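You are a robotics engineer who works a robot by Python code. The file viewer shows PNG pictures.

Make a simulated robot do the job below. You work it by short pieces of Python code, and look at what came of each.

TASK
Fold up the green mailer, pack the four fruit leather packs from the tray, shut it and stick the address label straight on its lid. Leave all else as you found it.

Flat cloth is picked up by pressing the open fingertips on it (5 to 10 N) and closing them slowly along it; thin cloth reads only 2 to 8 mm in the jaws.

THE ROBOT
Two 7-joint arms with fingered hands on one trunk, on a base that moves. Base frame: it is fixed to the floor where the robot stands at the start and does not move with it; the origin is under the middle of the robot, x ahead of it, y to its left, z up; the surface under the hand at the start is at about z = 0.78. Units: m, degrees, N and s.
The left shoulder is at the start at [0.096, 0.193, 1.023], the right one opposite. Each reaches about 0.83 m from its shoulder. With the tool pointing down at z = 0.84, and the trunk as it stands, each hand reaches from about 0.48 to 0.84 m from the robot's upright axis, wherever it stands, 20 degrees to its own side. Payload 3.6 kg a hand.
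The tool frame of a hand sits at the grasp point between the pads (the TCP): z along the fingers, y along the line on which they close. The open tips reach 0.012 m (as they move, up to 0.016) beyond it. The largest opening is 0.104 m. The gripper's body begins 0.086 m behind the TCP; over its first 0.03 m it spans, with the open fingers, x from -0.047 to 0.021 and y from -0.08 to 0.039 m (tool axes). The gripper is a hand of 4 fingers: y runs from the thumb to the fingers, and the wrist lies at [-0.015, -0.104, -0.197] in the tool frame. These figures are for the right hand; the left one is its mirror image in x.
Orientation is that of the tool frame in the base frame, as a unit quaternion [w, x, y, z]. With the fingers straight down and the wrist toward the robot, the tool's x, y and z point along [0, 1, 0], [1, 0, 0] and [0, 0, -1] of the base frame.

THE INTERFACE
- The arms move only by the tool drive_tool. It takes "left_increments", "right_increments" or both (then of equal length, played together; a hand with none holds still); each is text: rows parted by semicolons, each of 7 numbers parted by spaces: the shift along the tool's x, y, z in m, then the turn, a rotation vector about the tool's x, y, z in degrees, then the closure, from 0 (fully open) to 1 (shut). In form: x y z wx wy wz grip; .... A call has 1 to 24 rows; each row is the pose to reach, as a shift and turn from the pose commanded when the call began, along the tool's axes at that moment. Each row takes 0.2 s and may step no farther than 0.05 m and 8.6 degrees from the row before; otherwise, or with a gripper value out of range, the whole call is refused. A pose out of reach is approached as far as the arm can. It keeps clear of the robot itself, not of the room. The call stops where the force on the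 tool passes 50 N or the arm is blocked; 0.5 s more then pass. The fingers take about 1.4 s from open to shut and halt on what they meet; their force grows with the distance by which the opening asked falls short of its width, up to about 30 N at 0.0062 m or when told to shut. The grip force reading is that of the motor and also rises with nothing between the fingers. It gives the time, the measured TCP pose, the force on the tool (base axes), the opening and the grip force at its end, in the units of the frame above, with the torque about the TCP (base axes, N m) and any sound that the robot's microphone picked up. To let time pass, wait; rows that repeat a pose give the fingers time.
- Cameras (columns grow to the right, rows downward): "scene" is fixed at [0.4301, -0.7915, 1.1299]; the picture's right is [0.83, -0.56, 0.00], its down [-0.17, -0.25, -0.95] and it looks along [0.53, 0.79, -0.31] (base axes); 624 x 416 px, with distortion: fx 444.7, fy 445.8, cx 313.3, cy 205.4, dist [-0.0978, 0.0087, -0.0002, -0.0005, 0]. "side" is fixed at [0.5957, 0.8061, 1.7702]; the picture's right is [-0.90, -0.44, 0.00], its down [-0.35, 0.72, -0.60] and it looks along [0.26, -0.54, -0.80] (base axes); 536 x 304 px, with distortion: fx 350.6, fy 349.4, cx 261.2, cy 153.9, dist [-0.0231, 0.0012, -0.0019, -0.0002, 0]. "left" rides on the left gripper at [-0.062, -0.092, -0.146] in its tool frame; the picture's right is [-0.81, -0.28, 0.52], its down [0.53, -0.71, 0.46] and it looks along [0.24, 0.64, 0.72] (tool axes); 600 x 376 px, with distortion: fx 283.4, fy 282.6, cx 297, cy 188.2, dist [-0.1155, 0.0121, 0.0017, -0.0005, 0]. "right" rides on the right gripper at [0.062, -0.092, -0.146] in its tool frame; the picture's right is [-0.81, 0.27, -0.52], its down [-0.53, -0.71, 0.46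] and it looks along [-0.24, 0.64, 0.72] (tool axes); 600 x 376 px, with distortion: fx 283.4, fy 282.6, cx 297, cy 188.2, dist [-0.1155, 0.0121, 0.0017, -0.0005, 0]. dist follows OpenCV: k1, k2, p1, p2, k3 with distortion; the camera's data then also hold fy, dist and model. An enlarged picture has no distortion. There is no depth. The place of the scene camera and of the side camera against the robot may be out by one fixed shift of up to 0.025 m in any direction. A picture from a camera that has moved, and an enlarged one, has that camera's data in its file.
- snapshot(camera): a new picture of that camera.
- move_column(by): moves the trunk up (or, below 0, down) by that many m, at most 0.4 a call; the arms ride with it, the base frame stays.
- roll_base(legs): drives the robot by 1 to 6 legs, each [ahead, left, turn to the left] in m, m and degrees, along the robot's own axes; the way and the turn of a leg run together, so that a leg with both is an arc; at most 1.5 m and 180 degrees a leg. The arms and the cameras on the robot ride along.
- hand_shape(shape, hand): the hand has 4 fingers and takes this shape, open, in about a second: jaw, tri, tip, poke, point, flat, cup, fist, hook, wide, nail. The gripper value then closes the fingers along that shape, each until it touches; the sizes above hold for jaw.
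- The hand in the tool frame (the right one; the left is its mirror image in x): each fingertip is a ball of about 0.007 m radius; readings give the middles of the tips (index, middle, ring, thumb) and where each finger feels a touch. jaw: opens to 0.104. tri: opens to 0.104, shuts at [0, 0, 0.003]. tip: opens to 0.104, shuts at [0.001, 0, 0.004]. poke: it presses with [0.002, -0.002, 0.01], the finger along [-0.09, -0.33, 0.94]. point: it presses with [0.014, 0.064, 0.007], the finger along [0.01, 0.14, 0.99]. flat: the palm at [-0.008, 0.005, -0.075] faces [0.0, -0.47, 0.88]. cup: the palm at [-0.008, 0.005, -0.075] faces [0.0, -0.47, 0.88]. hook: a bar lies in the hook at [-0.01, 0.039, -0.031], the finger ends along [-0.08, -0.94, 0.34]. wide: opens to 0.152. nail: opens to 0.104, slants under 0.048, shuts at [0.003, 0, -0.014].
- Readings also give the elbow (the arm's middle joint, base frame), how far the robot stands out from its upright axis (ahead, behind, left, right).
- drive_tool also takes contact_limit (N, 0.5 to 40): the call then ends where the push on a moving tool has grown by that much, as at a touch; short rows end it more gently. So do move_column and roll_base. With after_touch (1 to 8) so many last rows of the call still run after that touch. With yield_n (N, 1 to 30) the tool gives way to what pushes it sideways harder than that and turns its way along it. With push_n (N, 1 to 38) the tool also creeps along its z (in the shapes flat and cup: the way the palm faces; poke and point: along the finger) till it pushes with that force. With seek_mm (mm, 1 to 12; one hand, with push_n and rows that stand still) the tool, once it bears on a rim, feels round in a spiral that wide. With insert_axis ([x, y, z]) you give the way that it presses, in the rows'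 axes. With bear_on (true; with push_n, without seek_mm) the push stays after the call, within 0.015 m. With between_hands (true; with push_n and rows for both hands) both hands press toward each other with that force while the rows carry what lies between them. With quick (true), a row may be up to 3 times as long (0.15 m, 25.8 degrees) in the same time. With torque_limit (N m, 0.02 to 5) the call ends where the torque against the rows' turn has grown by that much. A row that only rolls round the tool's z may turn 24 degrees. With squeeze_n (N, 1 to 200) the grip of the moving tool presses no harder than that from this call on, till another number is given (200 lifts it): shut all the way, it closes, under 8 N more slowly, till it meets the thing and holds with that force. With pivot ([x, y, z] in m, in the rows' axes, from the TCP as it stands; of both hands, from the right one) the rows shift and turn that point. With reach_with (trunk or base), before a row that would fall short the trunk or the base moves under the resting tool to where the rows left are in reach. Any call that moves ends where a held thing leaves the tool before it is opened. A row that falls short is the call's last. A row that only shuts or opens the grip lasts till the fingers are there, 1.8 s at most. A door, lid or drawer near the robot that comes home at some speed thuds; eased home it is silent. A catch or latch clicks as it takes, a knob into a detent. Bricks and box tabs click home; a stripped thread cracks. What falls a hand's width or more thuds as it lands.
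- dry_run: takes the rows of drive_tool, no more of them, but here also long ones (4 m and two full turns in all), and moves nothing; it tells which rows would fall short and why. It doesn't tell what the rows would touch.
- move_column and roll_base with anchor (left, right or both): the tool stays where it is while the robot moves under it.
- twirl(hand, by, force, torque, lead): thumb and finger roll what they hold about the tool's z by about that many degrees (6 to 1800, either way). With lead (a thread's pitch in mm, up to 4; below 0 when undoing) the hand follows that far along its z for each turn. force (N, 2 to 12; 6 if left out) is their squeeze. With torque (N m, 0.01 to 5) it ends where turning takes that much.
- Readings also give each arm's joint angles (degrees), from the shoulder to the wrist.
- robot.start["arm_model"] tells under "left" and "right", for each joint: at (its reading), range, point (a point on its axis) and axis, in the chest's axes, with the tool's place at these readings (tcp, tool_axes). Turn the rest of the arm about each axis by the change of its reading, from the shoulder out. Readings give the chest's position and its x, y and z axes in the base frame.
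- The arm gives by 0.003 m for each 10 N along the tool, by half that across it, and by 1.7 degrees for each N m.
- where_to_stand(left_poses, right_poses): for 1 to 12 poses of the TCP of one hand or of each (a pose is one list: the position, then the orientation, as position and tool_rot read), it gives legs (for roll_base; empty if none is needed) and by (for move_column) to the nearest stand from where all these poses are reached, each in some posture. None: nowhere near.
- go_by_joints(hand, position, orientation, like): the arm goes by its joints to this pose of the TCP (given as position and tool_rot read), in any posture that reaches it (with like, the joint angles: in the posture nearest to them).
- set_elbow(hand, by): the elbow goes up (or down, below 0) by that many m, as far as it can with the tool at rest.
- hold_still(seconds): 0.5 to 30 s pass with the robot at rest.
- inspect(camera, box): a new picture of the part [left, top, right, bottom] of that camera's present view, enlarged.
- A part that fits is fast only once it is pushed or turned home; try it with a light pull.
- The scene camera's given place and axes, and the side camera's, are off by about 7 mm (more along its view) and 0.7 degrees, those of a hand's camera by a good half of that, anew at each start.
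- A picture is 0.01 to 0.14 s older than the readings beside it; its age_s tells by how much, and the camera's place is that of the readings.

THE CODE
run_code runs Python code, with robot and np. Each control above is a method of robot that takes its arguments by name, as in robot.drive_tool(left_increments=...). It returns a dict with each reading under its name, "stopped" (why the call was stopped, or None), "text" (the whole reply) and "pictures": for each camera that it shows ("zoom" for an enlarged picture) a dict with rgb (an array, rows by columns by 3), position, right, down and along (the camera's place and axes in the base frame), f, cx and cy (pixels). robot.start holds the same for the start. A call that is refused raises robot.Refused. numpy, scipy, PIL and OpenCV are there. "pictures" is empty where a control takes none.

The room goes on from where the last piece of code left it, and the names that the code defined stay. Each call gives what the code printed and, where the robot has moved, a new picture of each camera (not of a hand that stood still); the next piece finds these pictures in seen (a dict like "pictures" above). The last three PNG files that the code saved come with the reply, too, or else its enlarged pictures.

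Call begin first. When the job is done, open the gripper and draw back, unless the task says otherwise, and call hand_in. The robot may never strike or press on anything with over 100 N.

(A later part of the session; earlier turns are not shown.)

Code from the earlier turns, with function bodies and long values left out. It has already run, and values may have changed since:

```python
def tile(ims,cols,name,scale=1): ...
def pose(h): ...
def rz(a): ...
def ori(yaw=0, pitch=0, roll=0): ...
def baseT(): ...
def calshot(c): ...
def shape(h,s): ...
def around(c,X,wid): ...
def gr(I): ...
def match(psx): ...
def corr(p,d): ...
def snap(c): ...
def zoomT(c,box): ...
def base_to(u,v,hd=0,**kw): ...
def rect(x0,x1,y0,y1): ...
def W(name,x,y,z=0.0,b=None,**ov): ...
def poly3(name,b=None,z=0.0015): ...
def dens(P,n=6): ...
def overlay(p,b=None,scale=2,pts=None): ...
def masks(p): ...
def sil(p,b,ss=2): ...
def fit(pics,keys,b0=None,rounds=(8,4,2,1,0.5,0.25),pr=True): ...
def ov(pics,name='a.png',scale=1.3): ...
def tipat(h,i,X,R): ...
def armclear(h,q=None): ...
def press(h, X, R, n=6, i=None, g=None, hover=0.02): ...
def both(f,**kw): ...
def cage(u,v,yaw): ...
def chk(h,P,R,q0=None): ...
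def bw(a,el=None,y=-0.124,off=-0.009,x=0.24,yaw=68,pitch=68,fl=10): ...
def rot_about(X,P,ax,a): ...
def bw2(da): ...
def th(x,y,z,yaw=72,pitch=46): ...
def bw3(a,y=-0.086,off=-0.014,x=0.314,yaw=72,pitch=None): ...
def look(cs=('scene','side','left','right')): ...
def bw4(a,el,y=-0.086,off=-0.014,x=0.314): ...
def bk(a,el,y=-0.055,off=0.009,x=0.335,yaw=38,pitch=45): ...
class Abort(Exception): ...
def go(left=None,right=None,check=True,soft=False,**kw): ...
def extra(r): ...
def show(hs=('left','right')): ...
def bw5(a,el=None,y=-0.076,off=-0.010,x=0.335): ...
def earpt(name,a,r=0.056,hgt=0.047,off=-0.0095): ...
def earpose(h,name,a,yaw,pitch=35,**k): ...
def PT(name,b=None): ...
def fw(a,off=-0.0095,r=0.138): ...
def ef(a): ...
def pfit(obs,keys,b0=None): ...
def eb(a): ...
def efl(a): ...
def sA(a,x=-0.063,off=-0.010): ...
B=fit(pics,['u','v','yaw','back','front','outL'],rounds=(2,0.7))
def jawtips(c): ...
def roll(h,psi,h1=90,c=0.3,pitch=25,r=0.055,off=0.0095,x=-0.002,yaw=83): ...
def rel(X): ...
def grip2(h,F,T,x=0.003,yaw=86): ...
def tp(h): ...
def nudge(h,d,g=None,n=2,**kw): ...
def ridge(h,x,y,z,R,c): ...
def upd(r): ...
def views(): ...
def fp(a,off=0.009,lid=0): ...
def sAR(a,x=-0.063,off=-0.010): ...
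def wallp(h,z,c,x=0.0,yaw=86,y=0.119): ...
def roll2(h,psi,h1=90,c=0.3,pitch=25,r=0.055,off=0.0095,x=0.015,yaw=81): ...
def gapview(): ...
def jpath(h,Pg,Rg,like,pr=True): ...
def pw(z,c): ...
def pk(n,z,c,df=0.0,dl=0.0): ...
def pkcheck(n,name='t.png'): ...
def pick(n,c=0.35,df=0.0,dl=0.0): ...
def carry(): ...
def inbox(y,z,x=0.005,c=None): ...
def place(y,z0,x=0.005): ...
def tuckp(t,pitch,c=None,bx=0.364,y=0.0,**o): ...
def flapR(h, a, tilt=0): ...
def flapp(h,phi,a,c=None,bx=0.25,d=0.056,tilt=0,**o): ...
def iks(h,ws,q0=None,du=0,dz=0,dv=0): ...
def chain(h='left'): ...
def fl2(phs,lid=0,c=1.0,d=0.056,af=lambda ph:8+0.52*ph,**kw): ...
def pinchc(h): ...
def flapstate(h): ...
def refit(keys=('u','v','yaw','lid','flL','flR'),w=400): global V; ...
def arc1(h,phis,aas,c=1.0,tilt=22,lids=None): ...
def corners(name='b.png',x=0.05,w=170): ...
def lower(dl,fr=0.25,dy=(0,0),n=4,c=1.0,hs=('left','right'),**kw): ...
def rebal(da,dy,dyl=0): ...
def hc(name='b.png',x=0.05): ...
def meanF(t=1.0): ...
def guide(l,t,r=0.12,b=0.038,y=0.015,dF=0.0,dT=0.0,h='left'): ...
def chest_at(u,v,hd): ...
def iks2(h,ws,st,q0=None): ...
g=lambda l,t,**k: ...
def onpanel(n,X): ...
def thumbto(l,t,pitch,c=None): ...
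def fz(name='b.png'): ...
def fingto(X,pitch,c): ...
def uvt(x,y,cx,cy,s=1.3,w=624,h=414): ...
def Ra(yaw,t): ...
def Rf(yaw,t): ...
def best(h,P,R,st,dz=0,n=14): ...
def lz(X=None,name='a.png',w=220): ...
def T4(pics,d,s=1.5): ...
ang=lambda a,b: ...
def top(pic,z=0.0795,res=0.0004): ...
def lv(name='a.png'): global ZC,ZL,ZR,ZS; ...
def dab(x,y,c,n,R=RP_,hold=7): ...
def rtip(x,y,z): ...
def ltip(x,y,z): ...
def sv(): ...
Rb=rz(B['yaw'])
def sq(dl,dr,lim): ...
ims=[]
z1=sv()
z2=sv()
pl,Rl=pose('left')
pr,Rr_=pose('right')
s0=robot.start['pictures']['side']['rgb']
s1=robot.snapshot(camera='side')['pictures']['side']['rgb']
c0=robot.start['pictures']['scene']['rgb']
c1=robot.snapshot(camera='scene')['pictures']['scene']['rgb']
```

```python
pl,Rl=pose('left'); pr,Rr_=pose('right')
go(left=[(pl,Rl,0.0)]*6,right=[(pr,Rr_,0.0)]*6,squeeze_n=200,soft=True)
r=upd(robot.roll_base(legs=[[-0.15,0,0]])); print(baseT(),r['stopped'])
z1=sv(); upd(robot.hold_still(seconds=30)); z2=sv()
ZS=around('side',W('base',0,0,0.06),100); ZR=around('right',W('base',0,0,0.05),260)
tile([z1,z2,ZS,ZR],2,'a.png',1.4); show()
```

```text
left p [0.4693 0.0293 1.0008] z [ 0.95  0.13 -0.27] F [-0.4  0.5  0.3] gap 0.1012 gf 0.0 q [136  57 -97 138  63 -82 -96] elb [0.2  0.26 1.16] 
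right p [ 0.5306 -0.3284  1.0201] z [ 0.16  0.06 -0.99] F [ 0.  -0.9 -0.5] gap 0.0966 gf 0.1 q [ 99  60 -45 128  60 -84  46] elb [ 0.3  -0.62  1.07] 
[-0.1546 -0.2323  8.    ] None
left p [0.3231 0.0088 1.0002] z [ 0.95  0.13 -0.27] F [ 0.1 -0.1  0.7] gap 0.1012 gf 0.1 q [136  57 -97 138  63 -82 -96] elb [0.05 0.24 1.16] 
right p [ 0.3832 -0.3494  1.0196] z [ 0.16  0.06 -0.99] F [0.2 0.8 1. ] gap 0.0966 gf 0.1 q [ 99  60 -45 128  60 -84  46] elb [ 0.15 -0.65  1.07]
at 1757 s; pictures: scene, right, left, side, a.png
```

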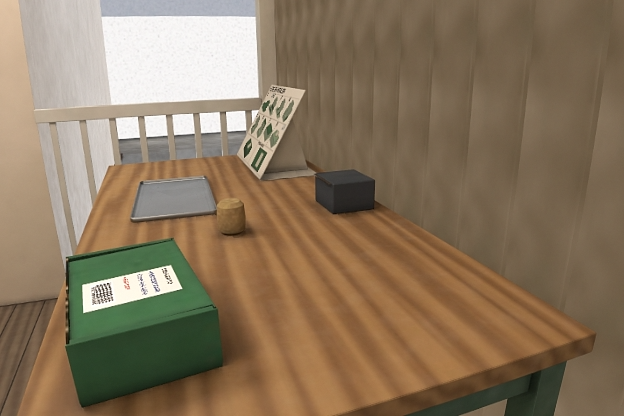

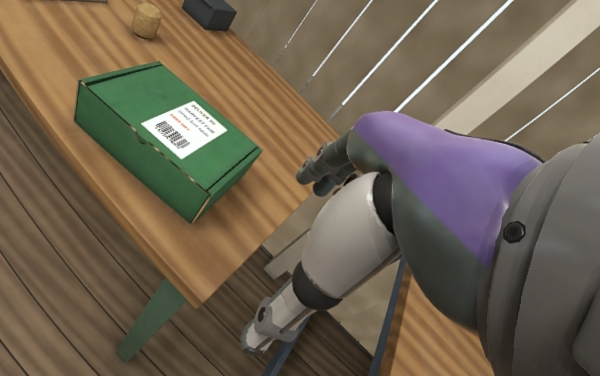

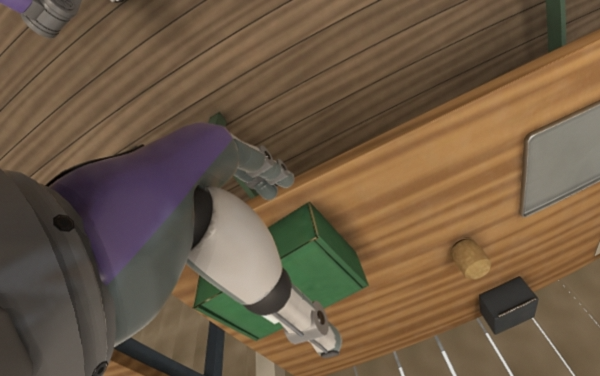

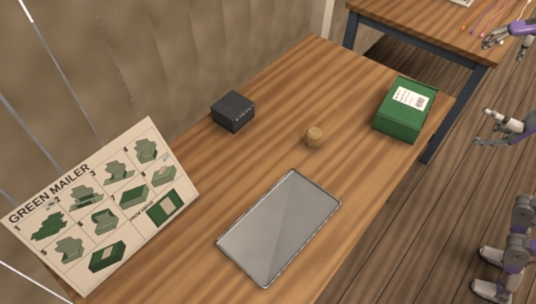

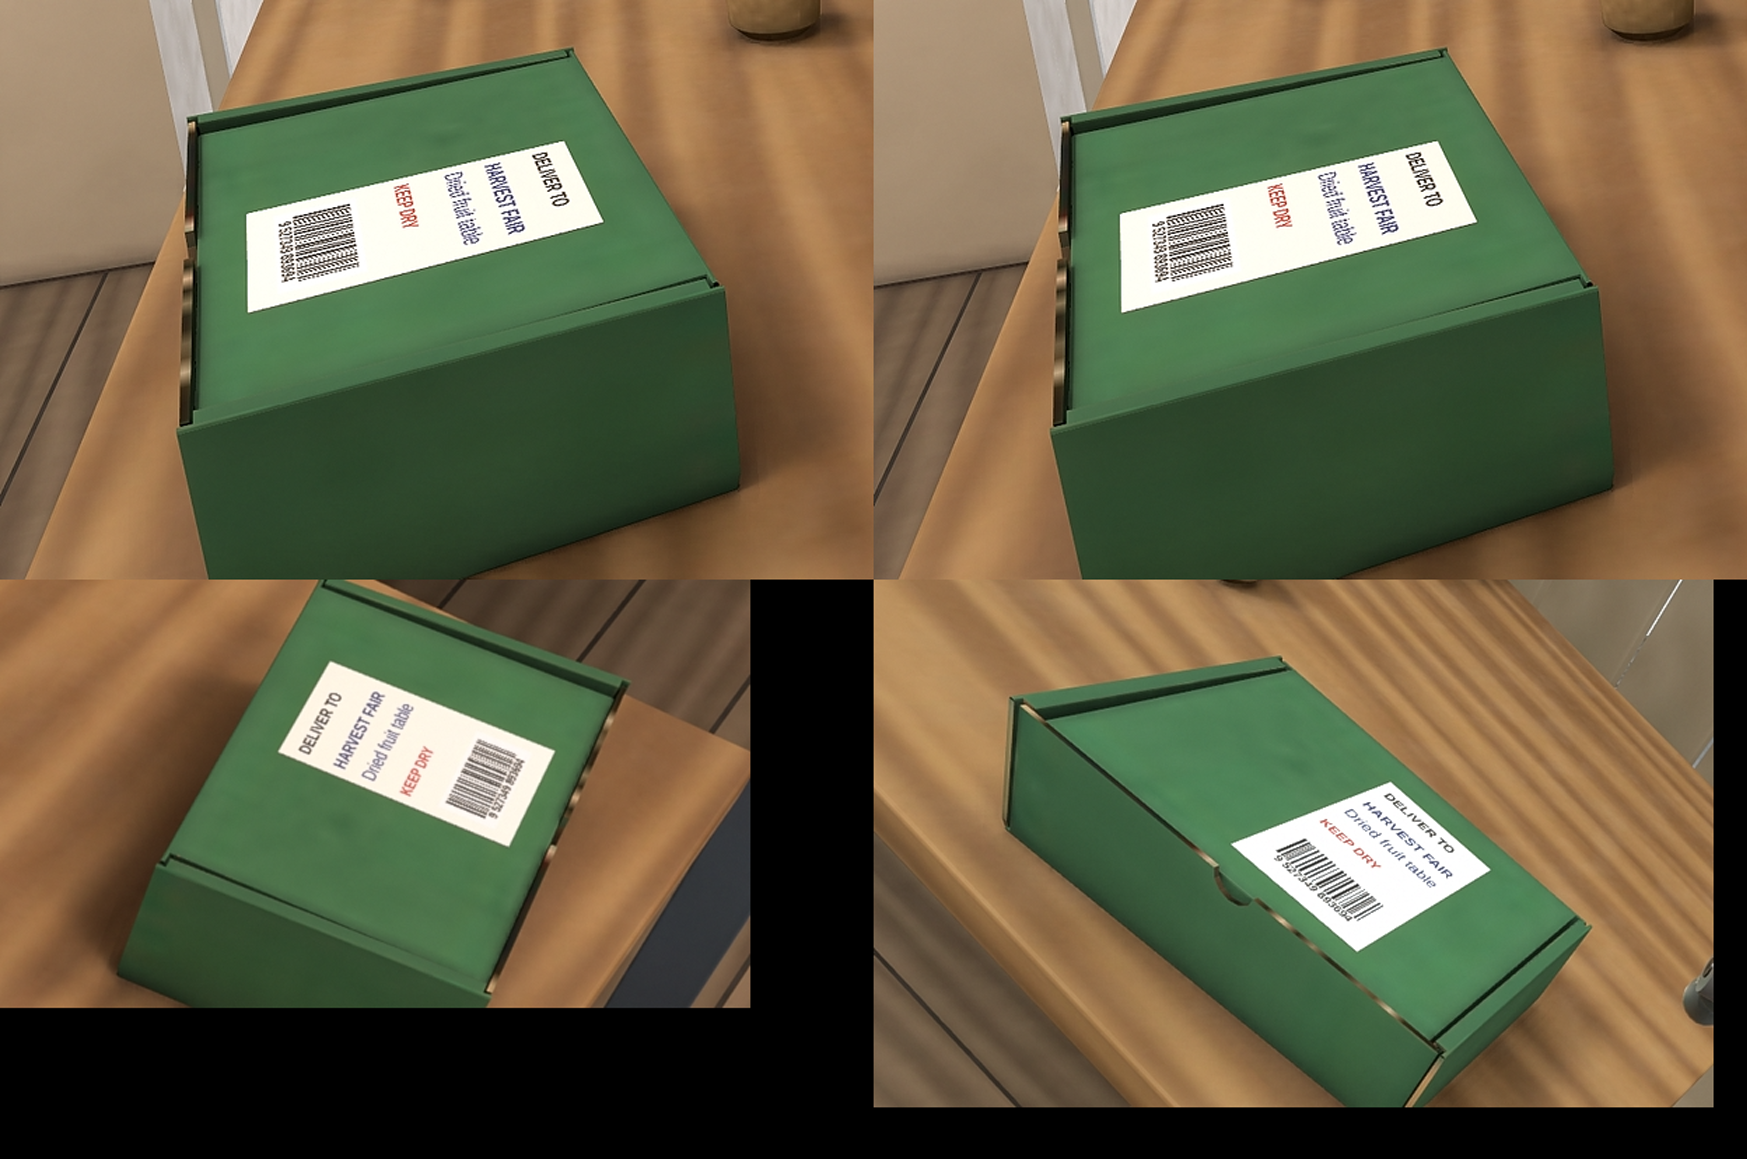

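Request:
hand_in()

```text
Handed in.
```

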